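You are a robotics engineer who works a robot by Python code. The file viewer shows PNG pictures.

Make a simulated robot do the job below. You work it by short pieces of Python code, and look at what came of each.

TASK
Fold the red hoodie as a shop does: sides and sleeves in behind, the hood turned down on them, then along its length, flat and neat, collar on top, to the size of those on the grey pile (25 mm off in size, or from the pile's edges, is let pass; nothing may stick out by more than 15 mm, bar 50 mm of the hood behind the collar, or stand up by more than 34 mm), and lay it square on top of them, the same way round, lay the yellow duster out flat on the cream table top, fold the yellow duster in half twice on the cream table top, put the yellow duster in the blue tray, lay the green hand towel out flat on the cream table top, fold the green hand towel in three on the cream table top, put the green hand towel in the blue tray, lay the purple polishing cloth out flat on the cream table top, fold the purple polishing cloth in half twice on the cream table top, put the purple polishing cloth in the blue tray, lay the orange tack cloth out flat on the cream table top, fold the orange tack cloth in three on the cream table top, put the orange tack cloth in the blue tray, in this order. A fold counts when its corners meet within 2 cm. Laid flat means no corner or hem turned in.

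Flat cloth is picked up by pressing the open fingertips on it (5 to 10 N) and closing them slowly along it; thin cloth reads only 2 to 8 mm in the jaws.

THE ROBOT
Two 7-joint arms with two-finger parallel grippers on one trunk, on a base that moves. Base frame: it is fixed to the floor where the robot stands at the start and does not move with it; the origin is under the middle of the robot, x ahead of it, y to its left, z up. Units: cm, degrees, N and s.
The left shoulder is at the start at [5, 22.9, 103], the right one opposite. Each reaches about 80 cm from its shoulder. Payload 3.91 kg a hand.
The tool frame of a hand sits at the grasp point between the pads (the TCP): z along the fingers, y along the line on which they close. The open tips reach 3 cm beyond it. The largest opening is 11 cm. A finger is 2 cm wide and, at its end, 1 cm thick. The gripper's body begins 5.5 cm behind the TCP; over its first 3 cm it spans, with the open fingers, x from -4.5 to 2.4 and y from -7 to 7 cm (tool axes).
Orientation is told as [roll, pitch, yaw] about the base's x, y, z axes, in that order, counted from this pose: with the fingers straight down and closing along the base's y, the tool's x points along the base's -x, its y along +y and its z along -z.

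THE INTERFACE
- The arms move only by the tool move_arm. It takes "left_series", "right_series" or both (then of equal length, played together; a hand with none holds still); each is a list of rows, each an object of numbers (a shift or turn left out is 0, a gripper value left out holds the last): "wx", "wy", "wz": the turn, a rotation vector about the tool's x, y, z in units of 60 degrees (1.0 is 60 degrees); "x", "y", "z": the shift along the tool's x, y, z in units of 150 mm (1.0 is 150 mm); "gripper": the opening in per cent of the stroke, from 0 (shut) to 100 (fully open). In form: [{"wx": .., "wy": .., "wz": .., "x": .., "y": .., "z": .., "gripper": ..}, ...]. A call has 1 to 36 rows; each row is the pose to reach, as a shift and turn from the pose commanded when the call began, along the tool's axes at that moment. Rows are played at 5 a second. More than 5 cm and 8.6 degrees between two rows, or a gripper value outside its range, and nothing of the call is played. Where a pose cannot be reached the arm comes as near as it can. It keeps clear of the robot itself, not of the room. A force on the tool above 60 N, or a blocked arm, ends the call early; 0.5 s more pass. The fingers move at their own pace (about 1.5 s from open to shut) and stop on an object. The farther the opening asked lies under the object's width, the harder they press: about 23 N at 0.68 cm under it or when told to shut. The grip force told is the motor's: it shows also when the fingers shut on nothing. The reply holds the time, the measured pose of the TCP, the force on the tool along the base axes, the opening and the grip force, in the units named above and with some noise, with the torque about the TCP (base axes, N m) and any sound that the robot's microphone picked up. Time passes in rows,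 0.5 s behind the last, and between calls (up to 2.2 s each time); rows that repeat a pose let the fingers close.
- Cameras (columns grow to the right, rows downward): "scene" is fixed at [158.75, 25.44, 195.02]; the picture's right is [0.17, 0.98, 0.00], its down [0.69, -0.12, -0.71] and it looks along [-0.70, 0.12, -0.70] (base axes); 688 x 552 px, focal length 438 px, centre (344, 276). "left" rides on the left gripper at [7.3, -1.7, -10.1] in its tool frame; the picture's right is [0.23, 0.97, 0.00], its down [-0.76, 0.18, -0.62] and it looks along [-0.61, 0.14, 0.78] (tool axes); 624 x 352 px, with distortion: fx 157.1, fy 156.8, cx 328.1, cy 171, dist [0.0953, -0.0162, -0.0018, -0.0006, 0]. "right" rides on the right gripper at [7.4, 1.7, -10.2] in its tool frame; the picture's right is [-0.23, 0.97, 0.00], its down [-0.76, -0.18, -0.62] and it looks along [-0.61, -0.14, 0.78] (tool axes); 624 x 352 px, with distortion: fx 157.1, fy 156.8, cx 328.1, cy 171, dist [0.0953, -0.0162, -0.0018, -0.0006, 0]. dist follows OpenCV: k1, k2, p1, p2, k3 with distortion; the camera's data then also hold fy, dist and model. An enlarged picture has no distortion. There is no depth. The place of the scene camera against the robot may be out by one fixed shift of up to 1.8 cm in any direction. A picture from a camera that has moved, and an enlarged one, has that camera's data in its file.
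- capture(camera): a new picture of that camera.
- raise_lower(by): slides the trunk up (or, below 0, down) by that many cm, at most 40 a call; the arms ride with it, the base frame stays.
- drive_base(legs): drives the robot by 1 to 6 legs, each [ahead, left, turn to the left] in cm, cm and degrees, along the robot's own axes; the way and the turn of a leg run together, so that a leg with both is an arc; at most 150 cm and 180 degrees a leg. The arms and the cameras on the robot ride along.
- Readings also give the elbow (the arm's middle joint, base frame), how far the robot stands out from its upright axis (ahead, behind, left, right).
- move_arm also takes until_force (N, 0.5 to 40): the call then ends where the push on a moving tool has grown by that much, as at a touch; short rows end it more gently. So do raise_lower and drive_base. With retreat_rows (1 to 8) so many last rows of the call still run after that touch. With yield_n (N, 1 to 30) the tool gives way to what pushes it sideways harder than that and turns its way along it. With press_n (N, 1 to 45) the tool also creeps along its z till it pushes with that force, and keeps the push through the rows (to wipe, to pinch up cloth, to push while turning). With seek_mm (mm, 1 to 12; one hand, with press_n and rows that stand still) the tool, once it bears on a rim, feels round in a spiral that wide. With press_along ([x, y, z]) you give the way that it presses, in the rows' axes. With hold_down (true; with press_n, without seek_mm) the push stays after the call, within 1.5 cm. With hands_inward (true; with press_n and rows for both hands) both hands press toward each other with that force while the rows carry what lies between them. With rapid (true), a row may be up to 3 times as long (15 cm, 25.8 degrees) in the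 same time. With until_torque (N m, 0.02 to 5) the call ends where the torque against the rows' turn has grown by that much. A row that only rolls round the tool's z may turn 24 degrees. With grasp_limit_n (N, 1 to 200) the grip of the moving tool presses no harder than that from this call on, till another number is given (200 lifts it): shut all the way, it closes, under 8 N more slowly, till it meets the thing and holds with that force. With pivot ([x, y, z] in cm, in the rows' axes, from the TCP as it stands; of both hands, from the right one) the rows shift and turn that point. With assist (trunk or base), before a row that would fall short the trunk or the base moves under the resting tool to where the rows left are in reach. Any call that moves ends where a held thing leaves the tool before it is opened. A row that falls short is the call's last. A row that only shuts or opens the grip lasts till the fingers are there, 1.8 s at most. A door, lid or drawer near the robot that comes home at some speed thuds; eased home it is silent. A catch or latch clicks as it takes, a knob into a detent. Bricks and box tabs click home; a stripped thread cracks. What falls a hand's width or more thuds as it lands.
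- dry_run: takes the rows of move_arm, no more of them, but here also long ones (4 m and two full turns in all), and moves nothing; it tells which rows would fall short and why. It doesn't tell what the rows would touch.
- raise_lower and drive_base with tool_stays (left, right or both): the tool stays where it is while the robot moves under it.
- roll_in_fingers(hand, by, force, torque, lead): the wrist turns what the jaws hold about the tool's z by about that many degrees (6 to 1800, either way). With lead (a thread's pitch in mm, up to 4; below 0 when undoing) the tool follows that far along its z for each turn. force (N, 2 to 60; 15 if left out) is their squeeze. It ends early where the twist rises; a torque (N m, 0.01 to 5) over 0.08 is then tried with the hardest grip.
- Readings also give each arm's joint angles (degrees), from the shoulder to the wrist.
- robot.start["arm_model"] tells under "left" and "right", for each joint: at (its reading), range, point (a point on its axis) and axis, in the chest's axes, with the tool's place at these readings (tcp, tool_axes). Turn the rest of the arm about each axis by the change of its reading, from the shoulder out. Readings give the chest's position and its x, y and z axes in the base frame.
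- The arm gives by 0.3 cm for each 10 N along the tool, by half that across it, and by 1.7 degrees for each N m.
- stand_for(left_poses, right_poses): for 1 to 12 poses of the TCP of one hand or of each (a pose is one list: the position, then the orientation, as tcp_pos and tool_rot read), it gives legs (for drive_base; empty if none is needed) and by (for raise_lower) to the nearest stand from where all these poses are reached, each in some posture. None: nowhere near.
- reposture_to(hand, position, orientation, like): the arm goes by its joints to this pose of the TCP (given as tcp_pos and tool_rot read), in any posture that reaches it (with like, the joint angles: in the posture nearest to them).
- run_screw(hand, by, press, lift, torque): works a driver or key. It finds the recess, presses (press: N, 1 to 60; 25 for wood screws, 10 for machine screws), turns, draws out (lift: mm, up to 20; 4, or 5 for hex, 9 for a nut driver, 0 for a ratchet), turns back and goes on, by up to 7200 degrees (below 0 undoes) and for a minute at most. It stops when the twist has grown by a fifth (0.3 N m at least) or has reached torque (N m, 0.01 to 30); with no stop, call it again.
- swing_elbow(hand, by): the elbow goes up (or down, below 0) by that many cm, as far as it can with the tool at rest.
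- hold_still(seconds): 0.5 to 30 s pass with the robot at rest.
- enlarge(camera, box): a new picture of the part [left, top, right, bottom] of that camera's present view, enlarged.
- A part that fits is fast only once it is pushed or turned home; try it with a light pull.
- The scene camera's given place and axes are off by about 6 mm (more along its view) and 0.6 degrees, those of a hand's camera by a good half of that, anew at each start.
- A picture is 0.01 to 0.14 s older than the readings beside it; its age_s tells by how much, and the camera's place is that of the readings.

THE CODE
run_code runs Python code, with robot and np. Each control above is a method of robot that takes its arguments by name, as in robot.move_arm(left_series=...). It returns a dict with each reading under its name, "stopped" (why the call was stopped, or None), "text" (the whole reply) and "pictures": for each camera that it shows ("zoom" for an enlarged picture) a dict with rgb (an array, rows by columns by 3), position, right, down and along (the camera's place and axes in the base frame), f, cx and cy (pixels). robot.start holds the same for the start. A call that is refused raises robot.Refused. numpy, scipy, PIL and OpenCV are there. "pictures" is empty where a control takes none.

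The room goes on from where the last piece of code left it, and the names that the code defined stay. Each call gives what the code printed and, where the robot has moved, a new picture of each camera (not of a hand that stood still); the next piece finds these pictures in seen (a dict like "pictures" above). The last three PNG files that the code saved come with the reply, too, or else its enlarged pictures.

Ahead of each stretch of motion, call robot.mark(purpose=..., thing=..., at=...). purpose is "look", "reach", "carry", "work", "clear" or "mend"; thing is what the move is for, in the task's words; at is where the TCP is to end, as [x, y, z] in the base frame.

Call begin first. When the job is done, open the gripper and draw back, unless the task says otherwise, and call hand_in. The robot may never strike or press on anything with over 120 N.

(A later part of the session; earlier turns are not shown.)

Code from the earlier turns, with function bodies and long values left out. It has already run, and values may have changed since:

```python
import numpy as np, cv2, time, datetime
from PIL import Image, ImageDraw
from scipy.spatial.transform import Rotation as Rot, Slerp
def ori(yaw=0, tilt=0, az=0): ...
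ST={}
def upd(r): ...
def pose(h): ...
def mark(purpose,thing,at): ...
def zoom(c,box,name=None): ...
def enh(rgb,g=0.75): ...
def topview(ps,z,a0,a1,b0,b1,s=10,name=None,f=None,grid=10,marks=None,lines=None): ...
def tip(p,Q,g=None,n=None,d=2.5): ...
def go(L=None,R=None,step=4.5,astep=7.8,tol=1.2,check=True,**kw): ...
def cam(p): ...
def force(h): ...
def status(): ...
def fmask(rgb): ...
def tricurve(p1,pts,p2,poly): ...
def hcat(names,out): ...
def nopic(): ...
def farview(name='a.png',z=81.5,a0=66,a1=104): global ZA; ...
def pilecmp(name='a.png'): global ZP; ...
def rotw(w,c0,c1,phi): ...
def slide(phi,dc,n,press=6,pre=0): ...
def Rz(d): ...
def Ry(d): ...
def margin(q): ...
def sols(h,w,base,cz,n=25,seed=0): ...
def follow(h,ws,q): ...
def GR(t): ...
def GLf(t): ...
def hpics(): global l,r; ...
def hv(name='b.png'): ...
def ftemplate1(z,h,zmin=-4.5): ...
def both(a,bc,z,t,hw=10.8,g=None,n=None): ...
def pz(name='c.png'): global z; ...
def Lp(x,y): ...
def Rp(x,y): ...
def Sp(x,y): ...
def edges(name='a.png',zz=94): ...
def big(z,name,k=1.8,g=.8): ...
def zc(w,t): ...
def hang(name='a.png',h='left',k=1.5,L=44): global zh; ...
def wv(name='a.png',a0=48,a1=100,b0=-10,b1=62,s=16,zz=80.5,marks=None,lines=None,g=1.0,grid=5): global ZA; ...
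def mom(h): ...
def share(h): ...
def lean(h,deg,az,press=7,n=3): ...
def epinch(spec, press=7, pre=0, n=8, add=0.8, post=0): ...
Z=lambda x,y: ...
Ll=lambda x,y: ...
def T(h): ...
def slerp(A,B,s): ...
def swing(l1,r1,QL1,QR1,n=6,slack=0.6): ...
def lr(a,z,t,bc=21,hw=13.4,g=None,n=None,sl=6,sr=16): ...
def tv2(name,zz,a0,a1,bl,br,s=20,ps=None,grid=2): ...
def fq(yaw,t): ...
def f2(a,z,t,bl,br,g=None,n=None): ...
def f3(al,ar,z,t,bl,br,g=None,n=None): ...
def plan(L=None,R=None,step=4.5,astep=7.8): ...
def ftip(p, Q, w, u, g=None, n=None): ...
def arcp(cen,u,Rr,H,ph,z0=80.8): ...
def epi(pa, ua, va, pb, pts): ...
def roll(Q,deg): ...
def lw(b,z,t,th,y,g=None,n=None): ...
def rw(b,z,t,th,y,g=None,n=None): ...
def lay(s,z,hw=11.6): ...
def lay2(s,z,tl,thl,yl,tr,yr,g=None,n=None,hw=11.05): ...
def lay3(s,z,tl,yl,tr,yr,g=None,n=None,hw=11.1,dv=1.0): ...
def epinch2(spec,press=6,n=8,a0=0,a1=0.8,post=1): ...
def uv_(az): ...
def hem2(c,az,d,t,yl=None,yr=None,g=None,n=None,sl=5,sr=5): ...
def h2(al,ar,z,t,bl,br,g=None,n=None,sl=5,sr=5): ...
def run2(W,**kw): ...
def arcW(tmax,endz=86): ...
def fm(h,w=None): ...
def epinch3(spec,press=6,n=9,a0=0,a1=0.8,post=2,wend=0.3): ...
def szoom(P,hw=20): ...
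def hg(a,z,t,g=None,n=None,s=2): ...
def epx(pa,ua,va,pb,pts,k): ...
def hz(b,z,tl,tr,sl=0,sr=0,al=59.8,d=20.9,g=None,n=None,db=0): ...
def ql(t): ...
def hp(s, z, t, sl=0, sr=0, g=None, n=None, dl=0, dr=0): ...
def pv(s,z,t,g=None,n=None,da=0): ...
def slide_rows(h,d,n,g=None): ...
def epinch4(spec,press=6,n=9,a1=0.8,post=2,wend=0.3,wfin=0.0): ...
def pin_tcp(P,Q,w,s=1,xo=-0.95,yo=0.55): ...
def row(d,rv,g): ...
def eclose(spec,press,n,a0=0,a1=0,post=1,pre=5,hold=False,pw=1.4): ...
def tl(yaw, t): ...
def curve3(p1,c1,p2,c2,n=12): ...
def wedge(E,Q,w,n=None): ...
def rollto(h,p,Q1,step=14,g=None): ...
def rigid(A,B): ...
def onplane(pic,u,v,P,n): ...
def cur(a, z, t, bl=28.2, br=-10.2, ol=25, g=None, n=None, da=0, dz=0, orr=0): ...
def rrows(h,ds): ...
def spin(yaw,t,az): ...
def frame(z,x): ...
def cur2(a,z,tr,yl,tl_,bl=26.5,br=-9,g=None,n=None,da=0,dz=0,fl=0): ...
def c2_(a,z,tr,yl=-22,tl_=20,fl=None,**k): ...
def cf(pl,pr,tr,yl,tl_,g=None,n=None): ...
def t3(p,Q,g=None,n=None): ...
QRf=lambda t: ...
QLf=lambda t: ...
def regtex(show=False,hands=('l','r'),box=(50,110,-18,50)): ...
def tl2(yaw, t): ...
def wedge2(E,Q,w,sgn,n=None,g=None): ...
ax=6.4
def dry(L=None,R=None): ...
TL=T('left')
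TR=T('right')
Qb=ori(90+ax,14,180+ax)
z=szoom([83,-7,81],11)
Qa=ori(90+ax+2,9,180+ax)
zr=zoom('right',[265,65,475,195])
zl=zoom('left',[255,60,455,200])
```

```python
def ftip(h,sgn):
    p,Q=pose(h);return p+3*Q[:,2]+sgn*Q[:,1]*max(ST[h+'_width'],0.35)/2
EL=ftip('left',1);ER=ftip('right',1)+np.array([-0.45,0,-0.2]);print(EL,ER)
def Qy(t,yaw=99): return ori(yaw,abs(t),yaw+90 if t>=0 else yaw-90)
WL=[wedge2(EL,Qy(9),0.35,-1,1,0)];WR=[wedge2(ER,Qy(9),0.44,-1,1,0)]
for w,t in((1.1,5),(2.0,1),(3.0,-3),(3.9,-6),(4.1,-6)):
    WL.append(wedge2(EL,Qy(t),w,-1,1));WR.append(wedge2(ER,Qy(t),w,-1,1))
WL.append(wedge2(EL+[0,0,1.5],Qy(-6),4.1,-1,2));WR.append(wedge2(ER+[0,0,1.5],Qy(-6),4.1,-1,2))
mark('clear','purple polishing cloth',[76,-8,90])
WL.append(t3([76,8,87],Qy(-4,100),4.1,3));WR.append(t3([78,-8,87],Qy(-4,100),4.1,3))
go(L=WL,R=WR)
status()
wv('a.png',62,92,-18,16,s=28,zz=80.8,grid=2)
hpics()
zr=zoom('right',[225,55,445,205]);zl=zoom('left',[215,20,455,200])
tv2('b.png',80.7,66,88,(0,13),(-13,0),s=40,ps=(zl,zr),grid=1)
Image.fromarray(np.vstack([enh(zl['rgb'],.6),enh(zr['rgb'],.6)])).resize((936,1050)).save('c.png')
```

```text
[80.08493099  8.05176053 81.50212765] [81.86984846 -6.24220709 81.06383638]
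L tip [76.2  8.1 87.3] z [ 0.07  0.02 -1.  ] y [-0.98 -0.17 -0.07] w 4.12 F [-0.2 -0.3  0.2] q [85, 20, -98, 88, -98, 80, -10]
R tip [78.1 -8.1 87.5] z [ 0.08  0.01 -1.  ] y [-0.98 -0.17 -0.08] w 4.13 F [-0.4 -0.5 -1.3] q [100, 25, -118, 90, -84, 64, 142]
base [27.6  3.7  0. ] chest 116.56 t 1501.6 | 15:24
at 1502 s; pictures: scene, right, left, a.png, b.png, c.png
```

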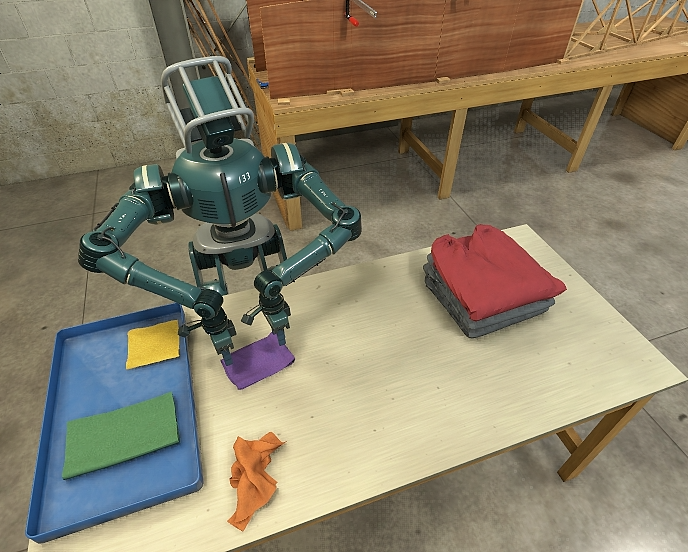

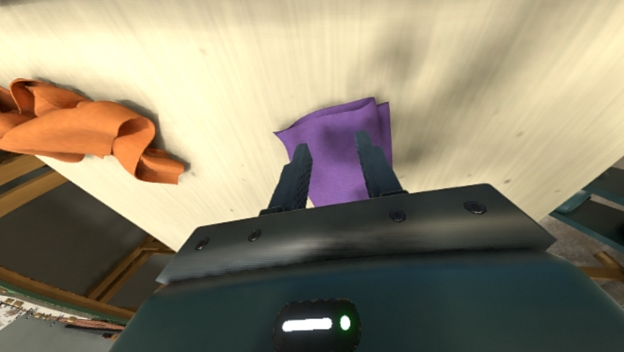

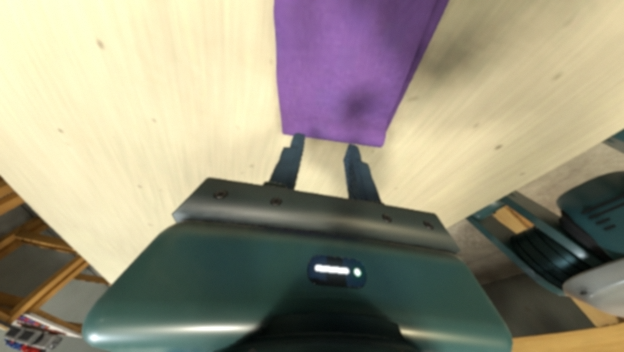

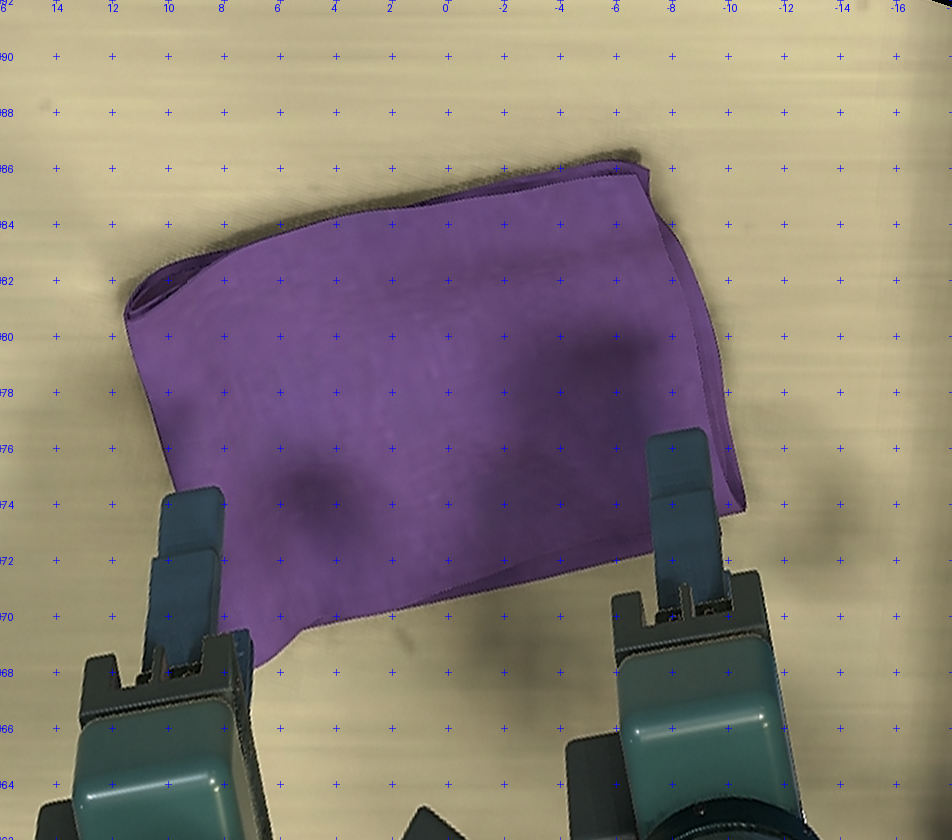

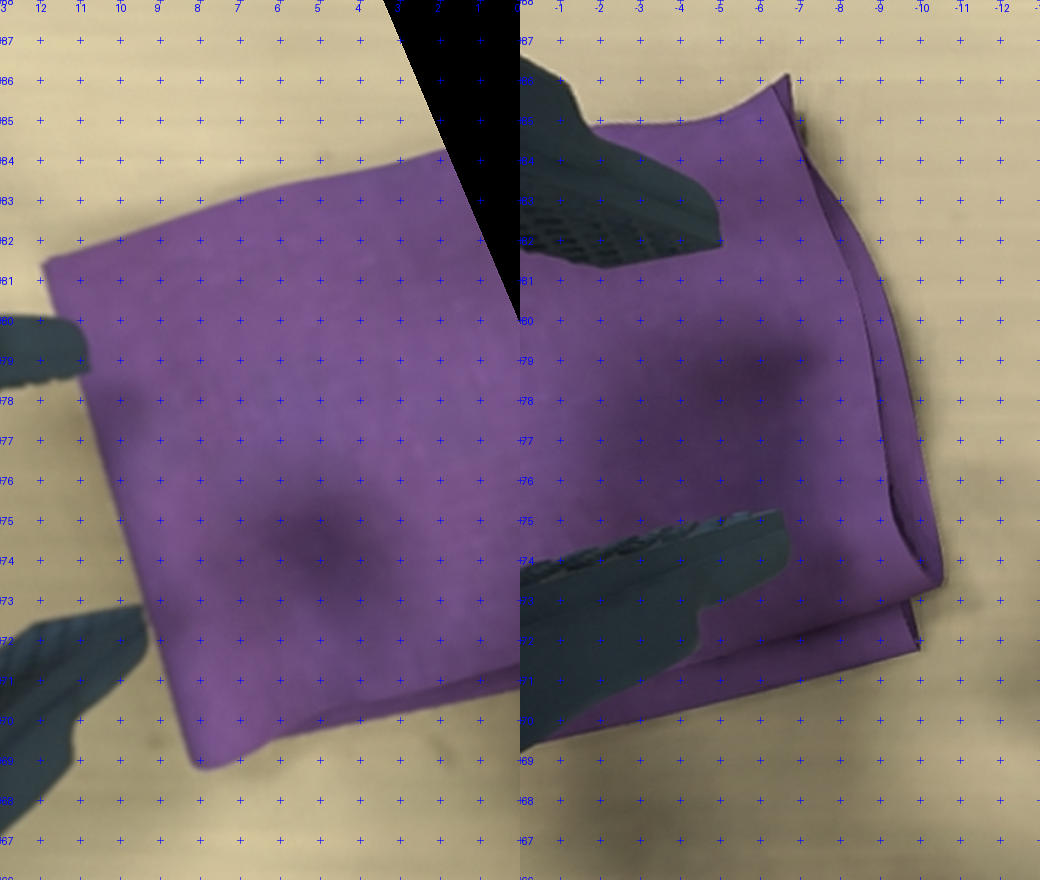

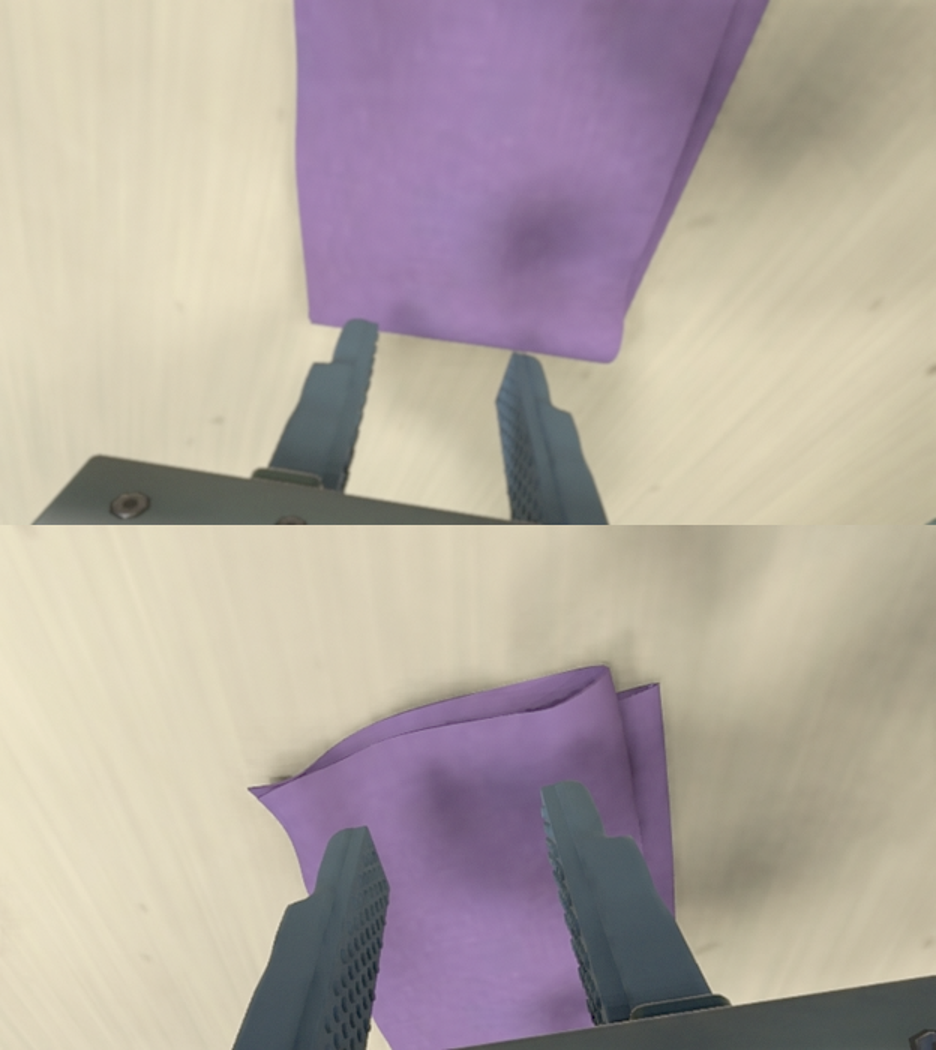

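```python
ax=12
ua=np.array([np.cos(np.radians(ax)),np.sin(np.radians(ax)),0]);ub=np.array([-ua[1],ua[0],0])
def Qn(t,spl=0,yaw=90+ax):
    Q=ori(yaw,abs(t),yaw+90 if t>=0 else yaw-90)
    return Rot.from_rotvec(ua*np.radians(-spl)).as_matrix()@Q
print(Qn(-4.3,1.5)[:,2],Qn(-4.3)[:,1])
# inner finger is on the +a side -> TCP = E + y*w/2
ERi=np.array([72.05,-8.3,80.35])+3.55*ua; ELi=np.array([69.3,5.5,80.25])+3.3*ua
mark('reach','purple polishing cloth',list(ERi+[-2,0,3]))
WL=[wedge2(ELi+[0,0.3,4.5],Qn(-4.3,1.5),4.3,1,3),wedge2(ELi+[0,0,2.8],Qn(-4.3,1.5),4.3,1,2)]
WR=[wedge2(ERi+[0,-0.2,4.5],Qn(-4.3),4.3,1,3),wedge2(ERi+[0,0,2.8],Qn(-4.3),4.3,1,2)]
print(dry(WL,WR))
go(L=WL,R=WR)
status()
wv('a.png',56,88,-18,16,s=28,zz=80.8,grid=2)
zr=zoom('right',[235,55,425,195]);zl=zoom('left',[235,60,425,200])
tv2('b.png',80.6,64,80,(0,13),(-13,0),s=40,ps=(zl,zr),grid=1)
Image.fromarray(np.vstack([enh(zl['rgb'],.6),enh(zr['rgb'],.6)])).resize((936,1050)).save('c.png')
```

```text
[ 0.07876744 -0.00994389 -0.99684342] [-0.97539425 -0.20732645 -0.07497873]
every row is in reach
L tip [70.4  5.8 83.4] z [ 0.08 -0.01 -1.  ] y [-0.98 -0.21 -0.07] w 4.35 F [ 0.5 -0.3  0.2] q [81, 20, -100, 98, -105, 77, 4]
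R tip [73.6 -8.  83.4] z [ 0.07  0.01 -1.  ] y [-0.98 -0.21 -0.07] w 4.31 F [-0.2  1.4  0. ] q [97, 27, -122, 99, -91, 59, 149]
base [27.6  3.7  0. ] chest 116.57 t 1503.0 | 15:25
at 1503 s; pictures: scene, right, left, a.png, b.png, c.png
```

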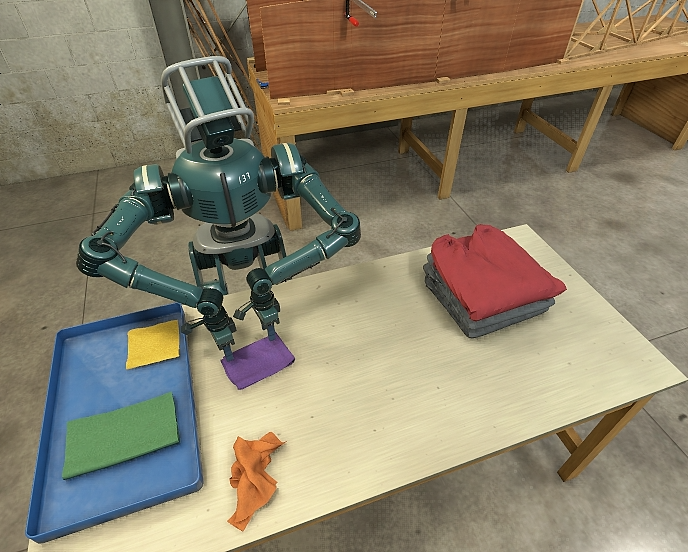

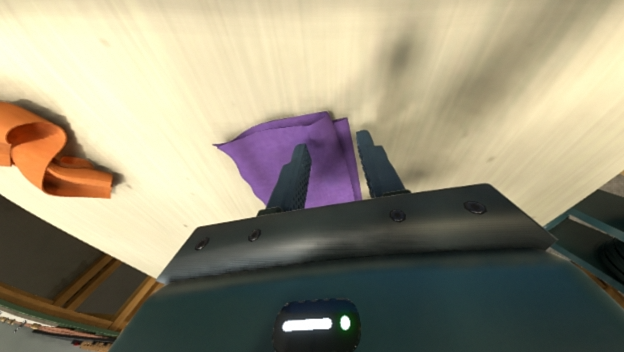

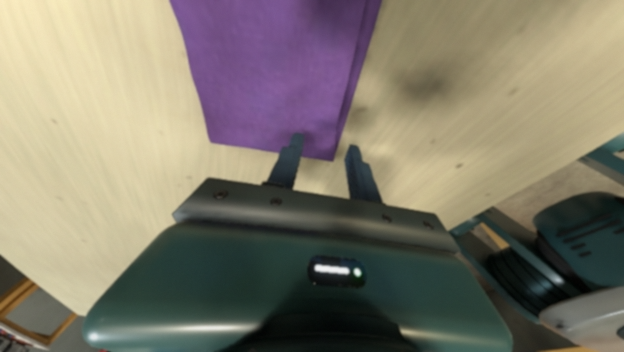

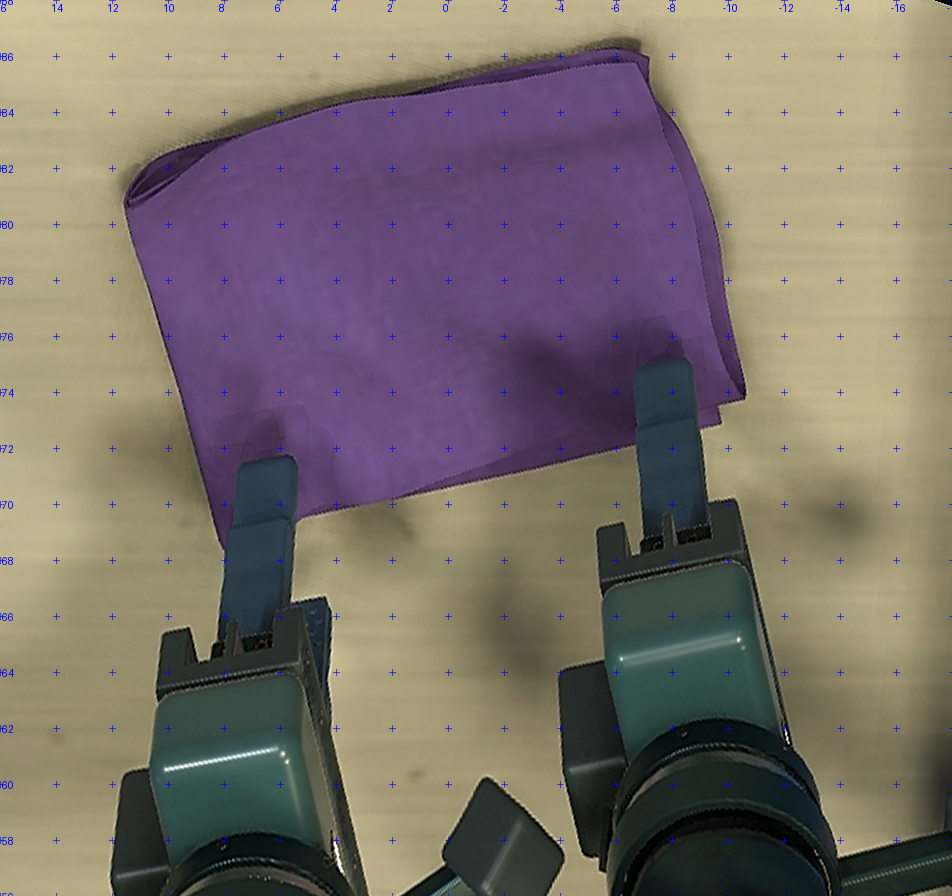

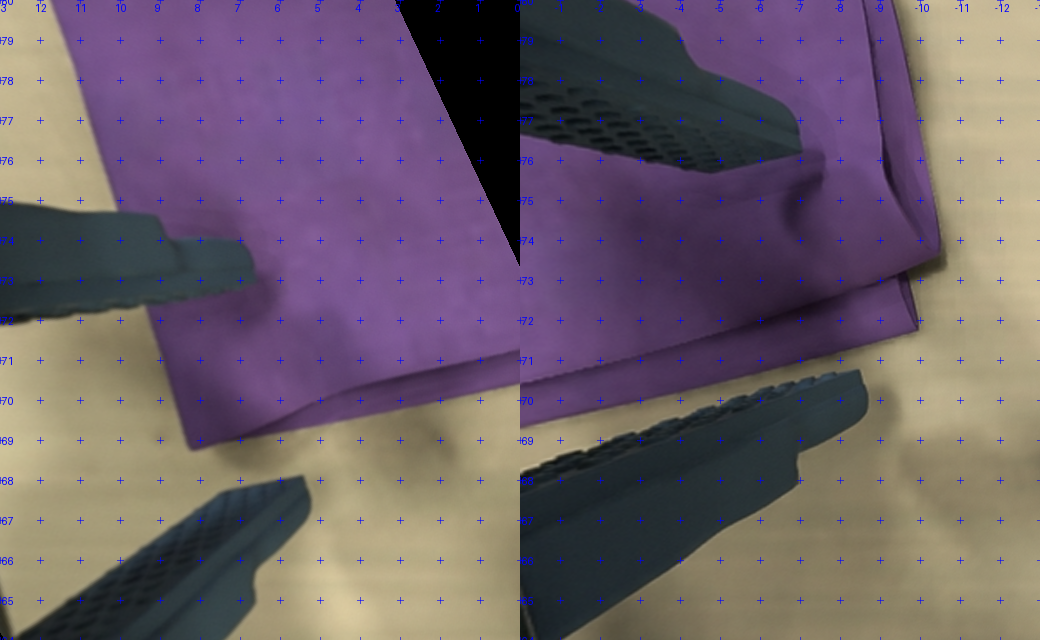

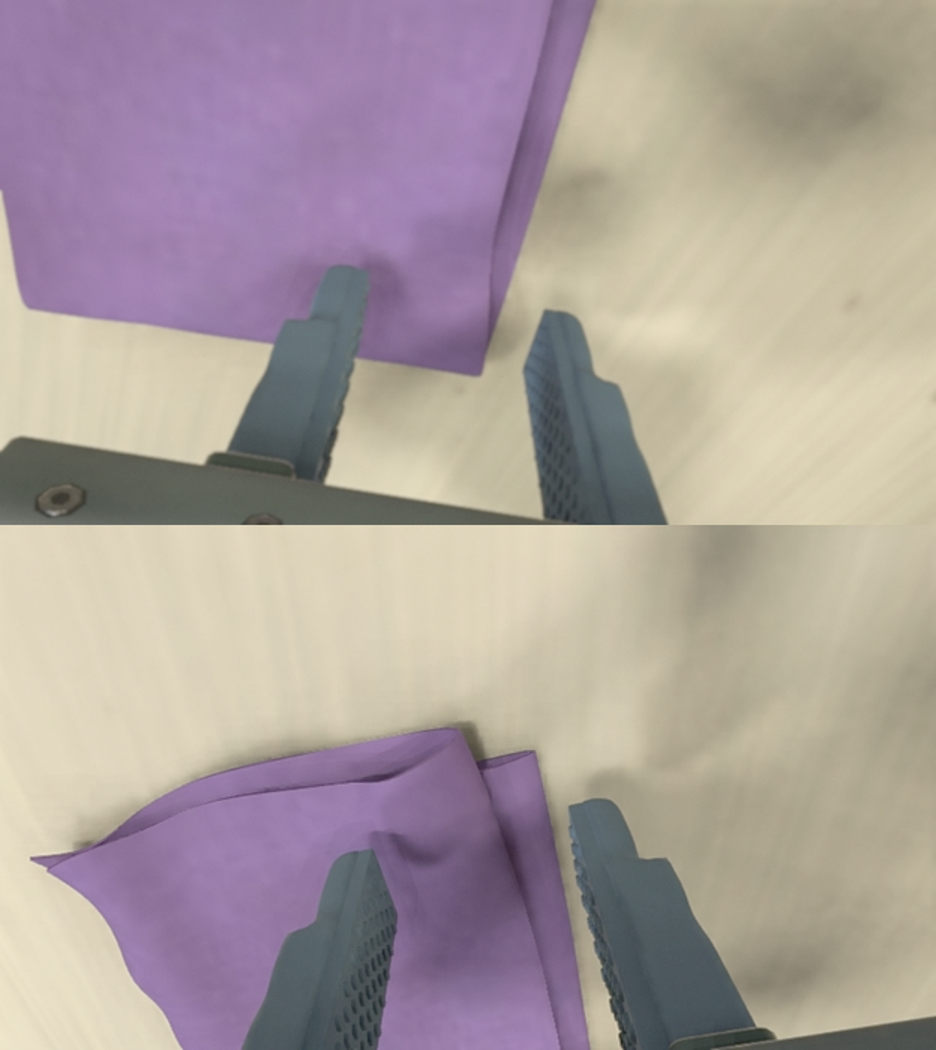

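```python
WL=[wedge2(ELi+[0.1,0,1.2],Qn(-4.3,1.5),4.3,1,2),wedge2(ELi+[0.1,0,-0.35],Qn(-4.3,1.5),4.3,1,3),wedge2(ELi+[0.1,0,-0.35],Qn(-4.3,1.5),4.3,1,1)]
WR=[wedge2(ERi+[0,0,1.2],Qn(-4.3),4.3,1,2),wedge2(ERi+[0,0,-0.35],Qn(-4.3),4.3,1,3),wedge2(ERi+[0,0,-0.35],Qn(-4.3),4.3,1,1)]
go(L=WL,R=WR)
status();print(ST['left_moment'],ST['right_moment'],ftip('left',-1),ftip('left',1),ftip('right',-1),ftip('right',1))
zr=zoom('right',[255,75,405,185]);zl=zoom('left',[255,80,405,200])
Image.fromarray(np.vstack([enh(zl['rgb'],.6),enh(zr['rgb'],.6)])).resize((936,1050)).save('c.png')
```

```text
L tip [70.6  5.7 80.7] z [ 0.08 -0.01 -1.  ] y [-0.97 -0.21 -0.07] w 4.34 F [-0.2  0.3  7.4] q [78, 18, -102, 95, -108, 74, 3]
R tip [73.3 -7.9 80.8] z [ 0.08  0.02 -1.  ] y [-0.98 -0.2  -0.08] w 4.29 F [-1.  -1.   7.7] q [94, 26, -123, 98, -95, 57, 151]
base [27.6  3.7  0. ] chest 116.56 t 1504.3 | 15:25
[0.02, 0.23, -0.01] [-0.02, -0.01, -0.04] [72.72184356  6.16685584 80.39211781] [68.49537722  5.23585384 80.06682165] [75.38487252 -7.49459965 80.47585023] [71.19992881 -8.37026107 80.12433456]
at 1504 s; pictures: scene, right, left, c.png
```

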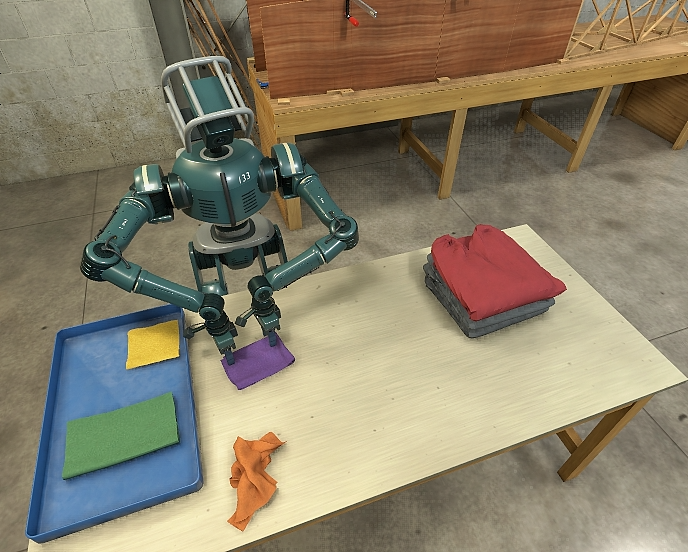

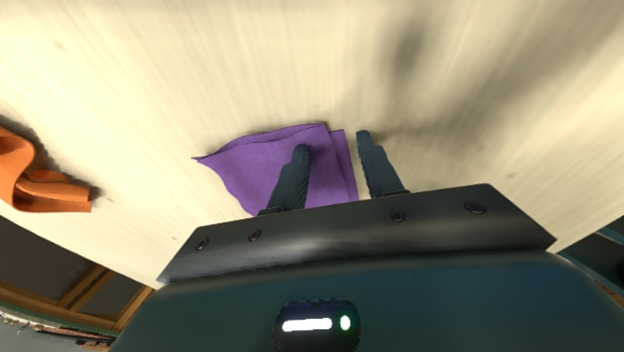

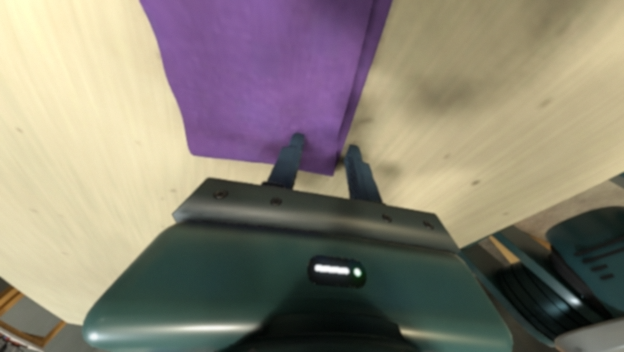

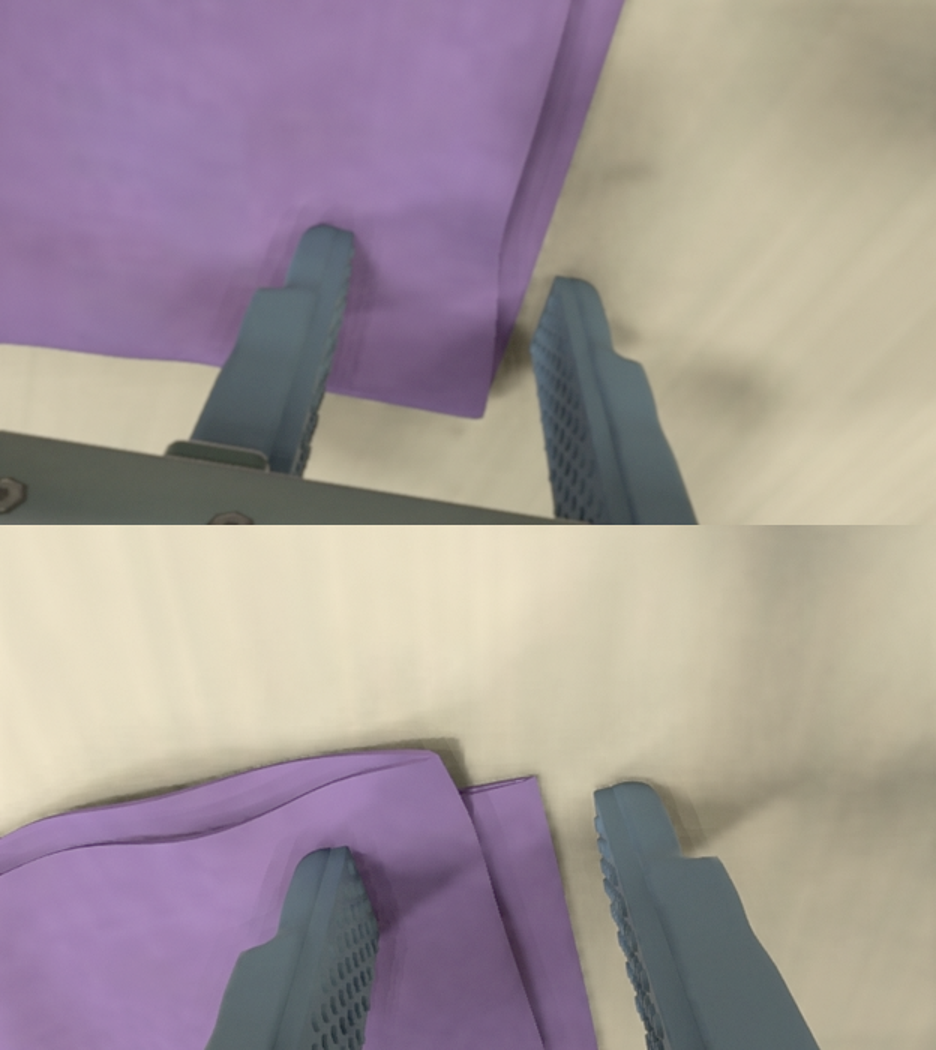

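```python
def pclose(spec,ws,pre=2,post=0,**kw):
    # spec: h:(sgn of inner finger along tool y, dh, dz, maxlean)
    a={}
    for h,(sg,dh,dz,ml) in spec.items():
        p,Q=pose(h);w0=ST[h+'_width'];E=ftip(h,sg)+[0,0,dz]
        y=sg*Q[:,1];l0=np.degrees(np.arcsin(y[2]));u=np.array([y[0],y[1],0]);u/=np.linalg.norm(u);axv=np.array([u[1],-u[0],0]);rows=[]
        seq=[w0]*pre+list(ws)+[ws[-1]]*post
        for k,w in enumerate(seq):
            wg=max(w,0.75)
            ln=min(ml,np.degrees(np.arcsin(dh/(wg+0.7))));Rr=Rot.from_rotvec(axv*np.radians(ln-l0)).as_matrix();Qk=Rr@Q
            pk=E-sg*Qk[:,1]*wg/2-3*Qk[:,2]
            d=Q.T@(pk-p)/15;wv_=Q.T@axv*(ln-l0)/60
            rw=dict(x=float(d[0]),y=float(d[1]),z=float(d[2]),wx=float(wv_[0]),wy=float(wv_[1]),wz=float(wv_[2]))
            if k>=pre: rw['gripper']=float(w/11*100)
            rows.append(rw)
        a[h+'_series']=rows
        print(h,'l0',round(l0,1),'end lean',round(ln,1),'y_z end',round(sg*Qk[2,1],3))
    return upd(robot.move_arm(**a,**kw))
r_=pclose({'left':(-1,0.25,-0.22,8),'right':(-1,0.35,-0.17,10)},[3.95,3.6,3.25,2.9,2.55,2.2,1.85])
status();print(ST['left_moment'],ST['right_moment'],ftip('left',-1),ftip('left',1),ftip('right',-1),ftip('right',1))
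zr=zoom('right',[275,90,395,180]);zl=zoom('left',[270,95,390,190])
Image.fromarray(np.vstack([enh(zl['rgb'],.6),enh(zr['rgb'],.6)])).resize((936,1050)).save('c.png')
wv('a.png',62,88,-14,14,s=30,zz=80.8,grid=2);
```

```text
left l0 4.3 end lean 5.6 y_z end 0.098
right l0 4.7 end lean 7.9 y_z end 0.137
L tip [71.5  5.8 80.8] z [ 0.1  -0.01 -1.  ] y [-0.97 -0.21 -0.09] w 2.16 F [ 0.1 -0.7  1.7] q [78, 18, -102, 94, -108, 73, 2]
R tip [74.3 -7.6 80.8] z [ 0.13  0.03 -0.99] y [-0.97 -0.21 -0.14] w 1.66 F [-1.  -0.2  2.1] q [94, 26, -123, 98, -98, 55, 153]
base [27.6  3.7  0. ] chest 116.93 t 1506.7 | 15:26
[-0.02, -0.02, -0.01] [-0.01, -0.03, 0.05] [72.6270032   6.05491079 80.36637468] [70.52578196  5.59753809 80.16320103] [75.1498542  -7.36544811 80.46041783] [73.54224927 -7.71251064 80.23513135]
at 1507 s; pictures: scene, right, left, c.png, a.png
```

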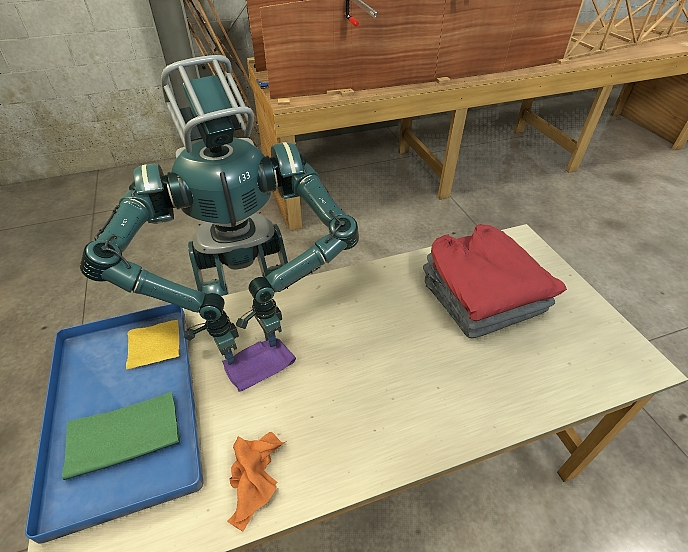

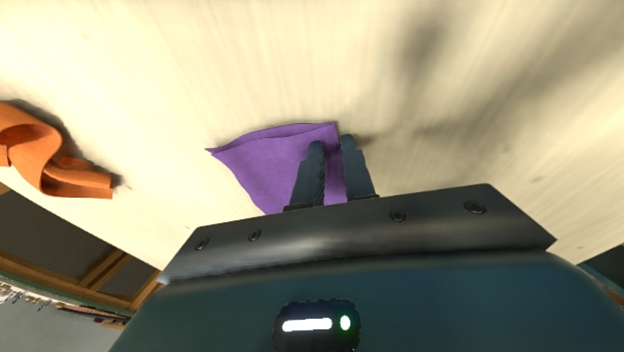

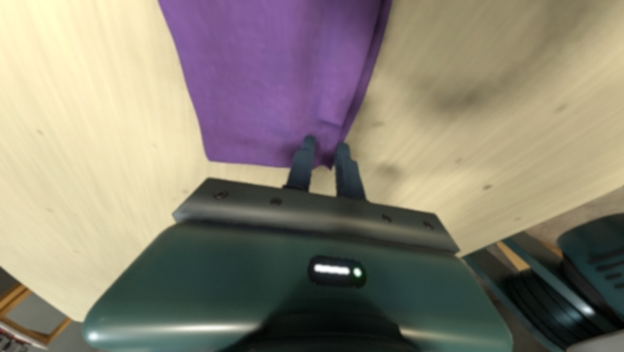

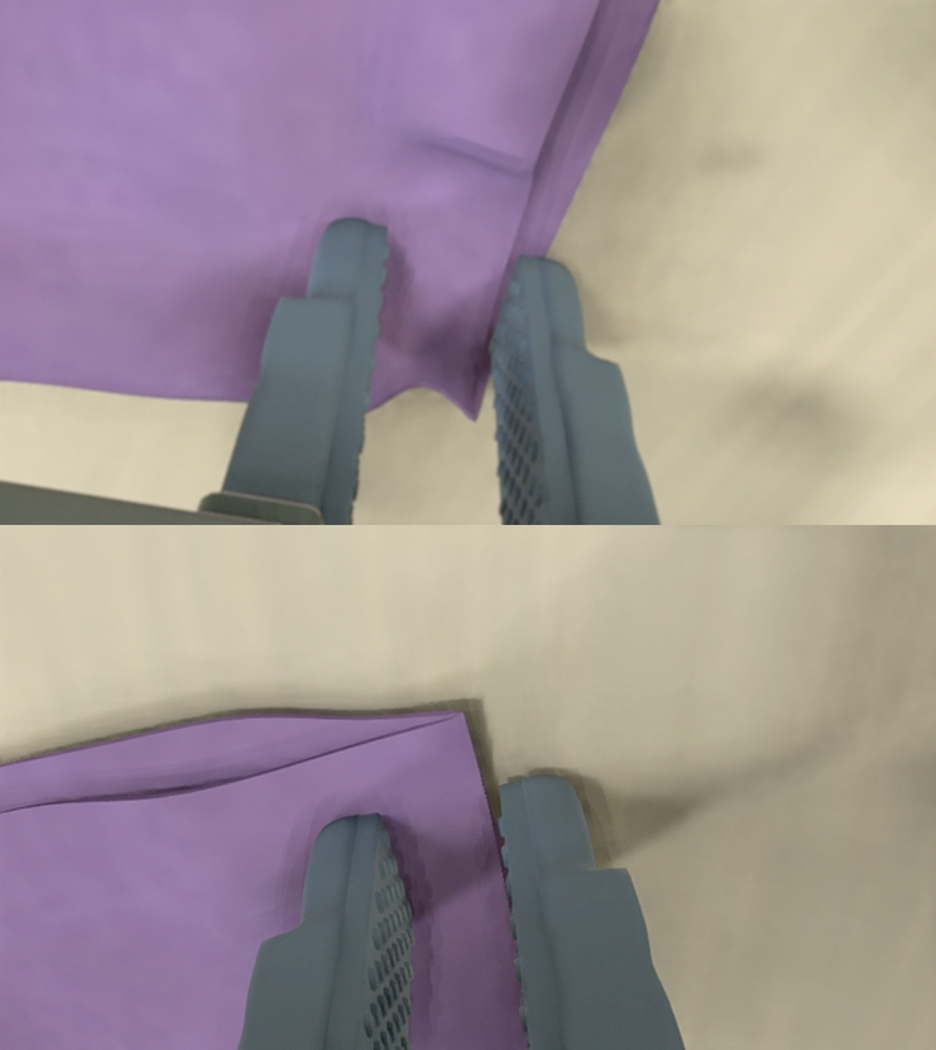

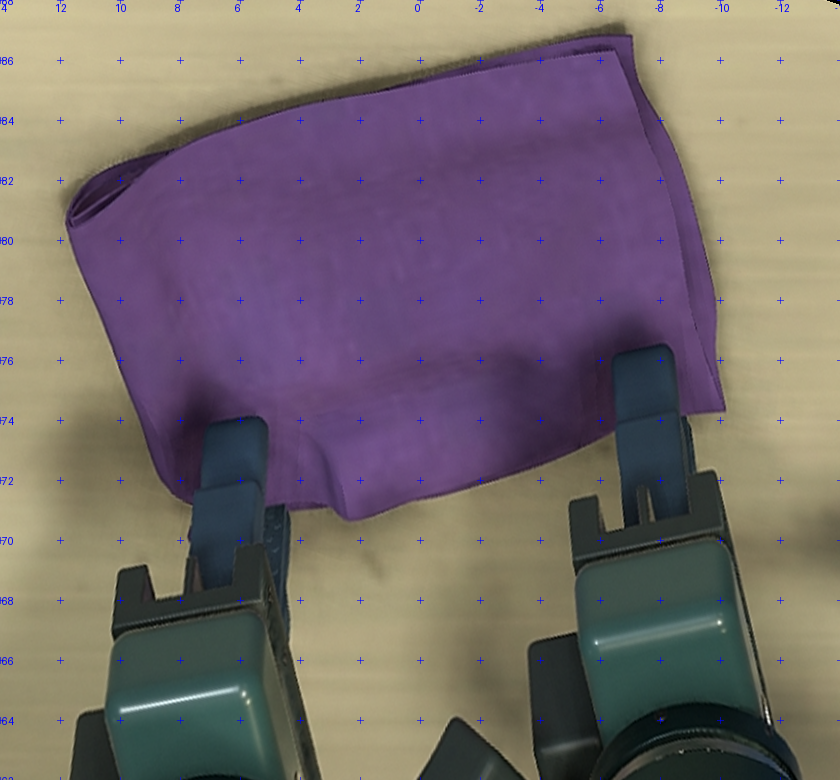

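```python
zr=zoom('right',[195,85,375,185]);big(zr,'a.png',1.8,.6)
z=szoom([80,-8,81],15); big(z,'b.png',1.5,.6)
z=szoom([72,3,81],13); big(z,'c.png',1.4,.6)
print(ST['text'] if 'text' in ST else r_['text'])
```

```text
time_s: 1506.7
left_tcp_pos: [69.92, 17.2, 83.25]
left_tool_rot: [-5.4, 1.8, 110.5]
left_ft_force: [0.2, -0.7, 1.7]
left_moment: [-0.02, -0.02, -0.01]
left_width: 2.16
left_finger_force: 0.3
left_joint angles: [78.4, 18.3, -102.5, 94.1, -108.1, 73.3, 2.3]
left_elbow: [56.63, 43.79, 110.19]
right_tcp_pos: [74.53, 4.24, 83.32]
right_tool_rot: [-7.8, -0.2, 110.6]
right_ft_force: [-1.0, -0.3, 2.1]
right_moment: [-0.01, -0.03, 0.05]
right_width: 1.66
right_finger_force: 2.1
right_joint angles: [94.1, 26.0, -122.9, 97.8, -98.5, 54.8, 153.3]
right_elbow: [65.59, -21.59, 117.82]
left joints allow a turn about the tool's z of: [170.0, -200.0]
right joints allow a turn about the tool's z of: [20.0, -320.0]
trunk travel left (down, up): [-38.8, 11.5]
robot x, y, heading: [27.02, 8.65, 8.4]
stands out: [51.5, 29.5, 36.9, 42.0]
chest position: [27.04, 8.24, 116.93]
chest axes: [[0.9894, 0.1455, 0.0007], [-0.1455, 0.9894, 0.0], [-0.0007, -0.0001, 1.0]]
stops so far: 1
stopped in row 9 (left hand): the held thing left the tool; the commanded pose is now the measured one
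at 1507 s; pictures: a.png, b.png, c.png
```

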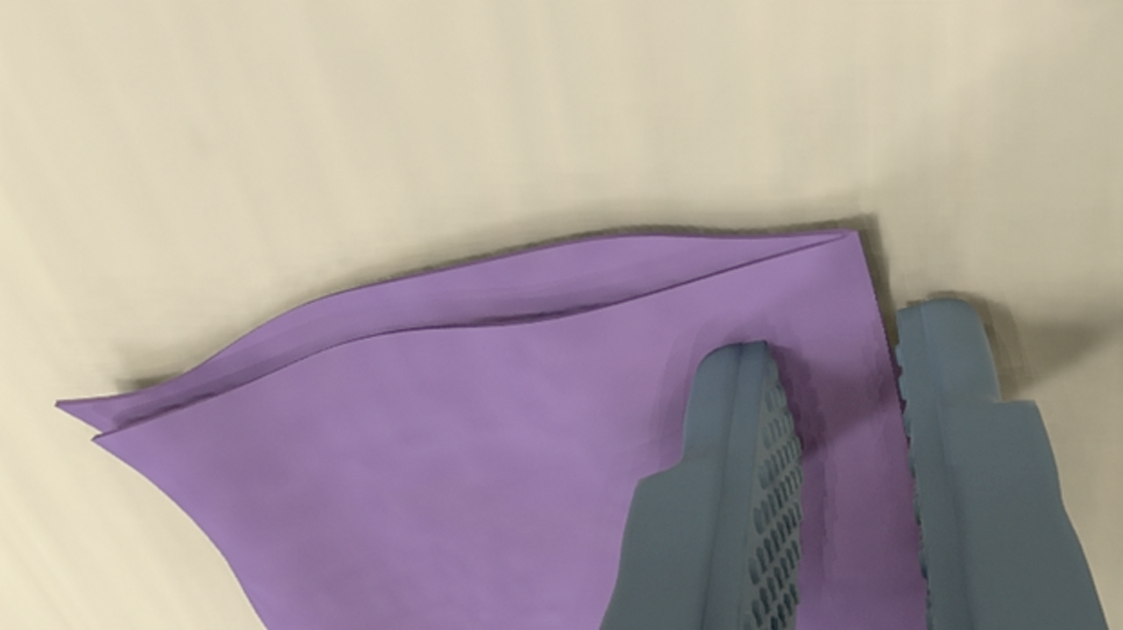

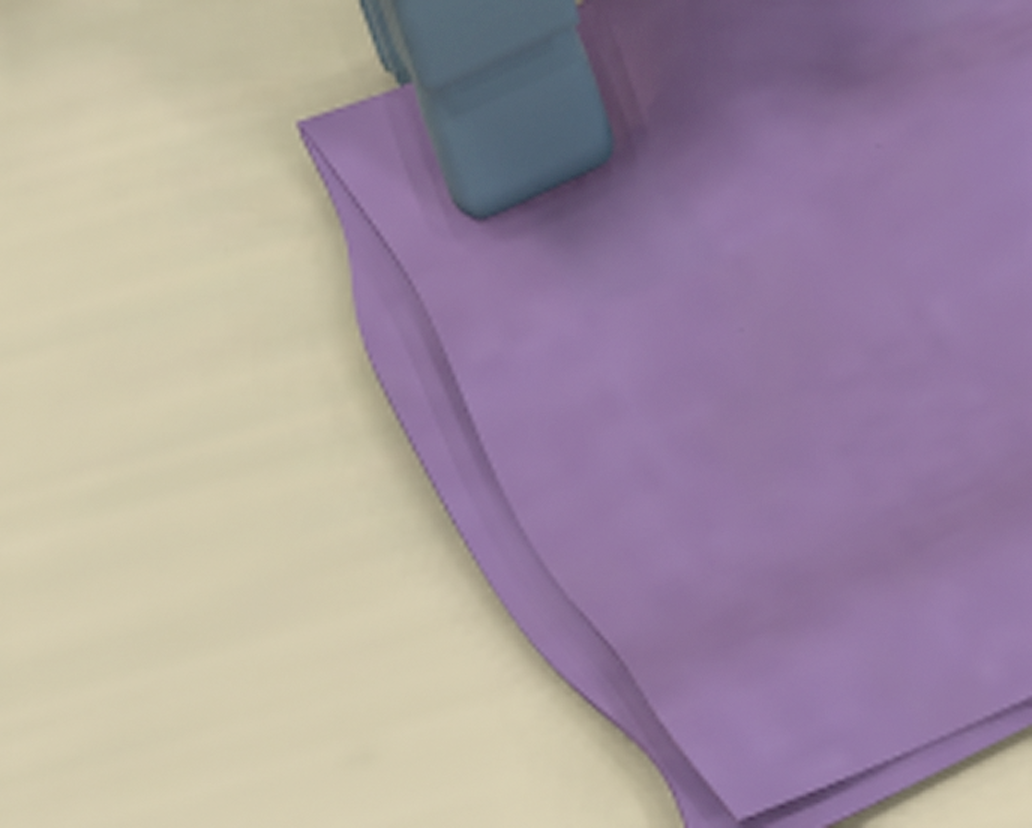

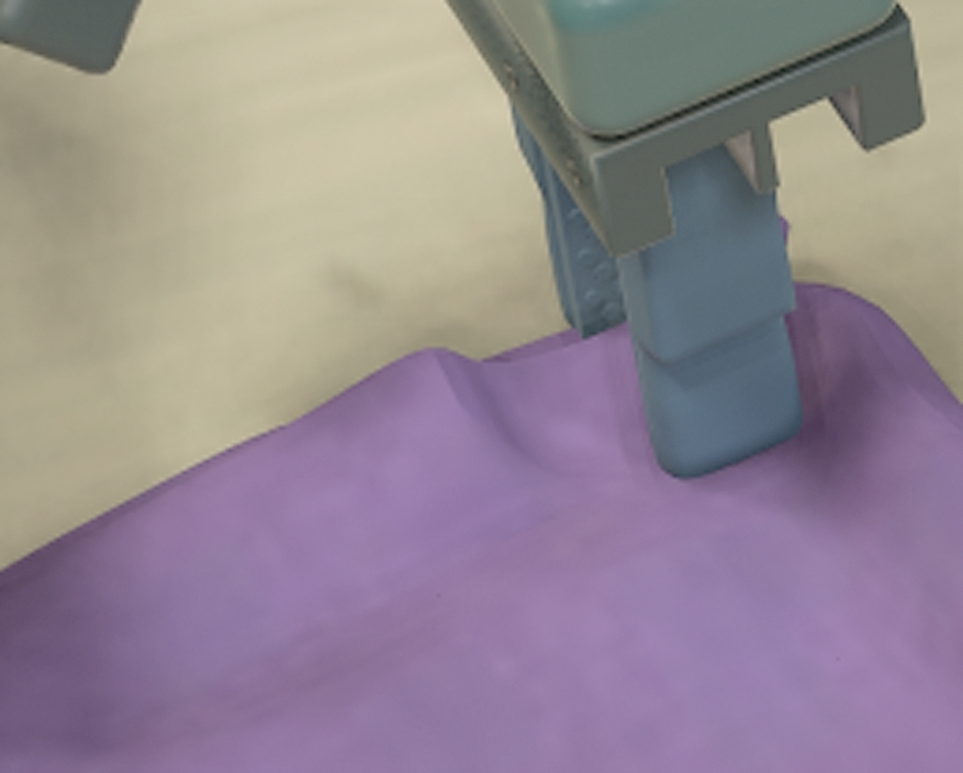

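```python
mark('mend','purple polishing cloth',[75.5,-7.4,83.3])
E0=ftip('right',-1)
Eo=np.array([71.5,-8.2,80.1]);ERi=Eo+7.9*ua;ERi[2]=80.4
go(R=[wedge2(E0+[0,0,0.7],Qn(-7),2.3,1,1),wedge2(E0+[0.2,0,2.0],Qn(-5),3.2,1,1),wedge2(ERi+[-1.5,-0.3,2.6],Qn(-3),6.0,1,2),wedge2(ERi+[0,0,2.2],Qn(-2.4),7.9,1,3)])
status()
zr=zoom('right',[195,65,425,195]);big(zr,'c.png',1.6,.6)
topview([zr],80.6,66,90,-13,0,s=36,name='b.png',grid=1)
wv('a.png',62,90,-14,14,s=30,zz=80.8,grid=2);
```

```text
L tip [71.9  6.  80.8] z [ 0.06 -0.01 -1.  ] y [-0.97 -0.25 -0.06] w 1.77 F [10.7  2.4  2.1] q [78, 18, -102, 92, -106, 74, 2]
R tip [75.  -7.5 82.8] z [ 0.06  0.01 -1.  ] y [-0.97 -0.22 -0.06] w 7.94 F [-10.3  -3.4   1.2] q [95, 25, -120, 93, -90, 60, 145]
base [27.6  3.7  0. ] chest 116.96 t 1508.7 | 15:27
at 1509 s; pictures: scene, right, left, c.png, b.png, a.png
```

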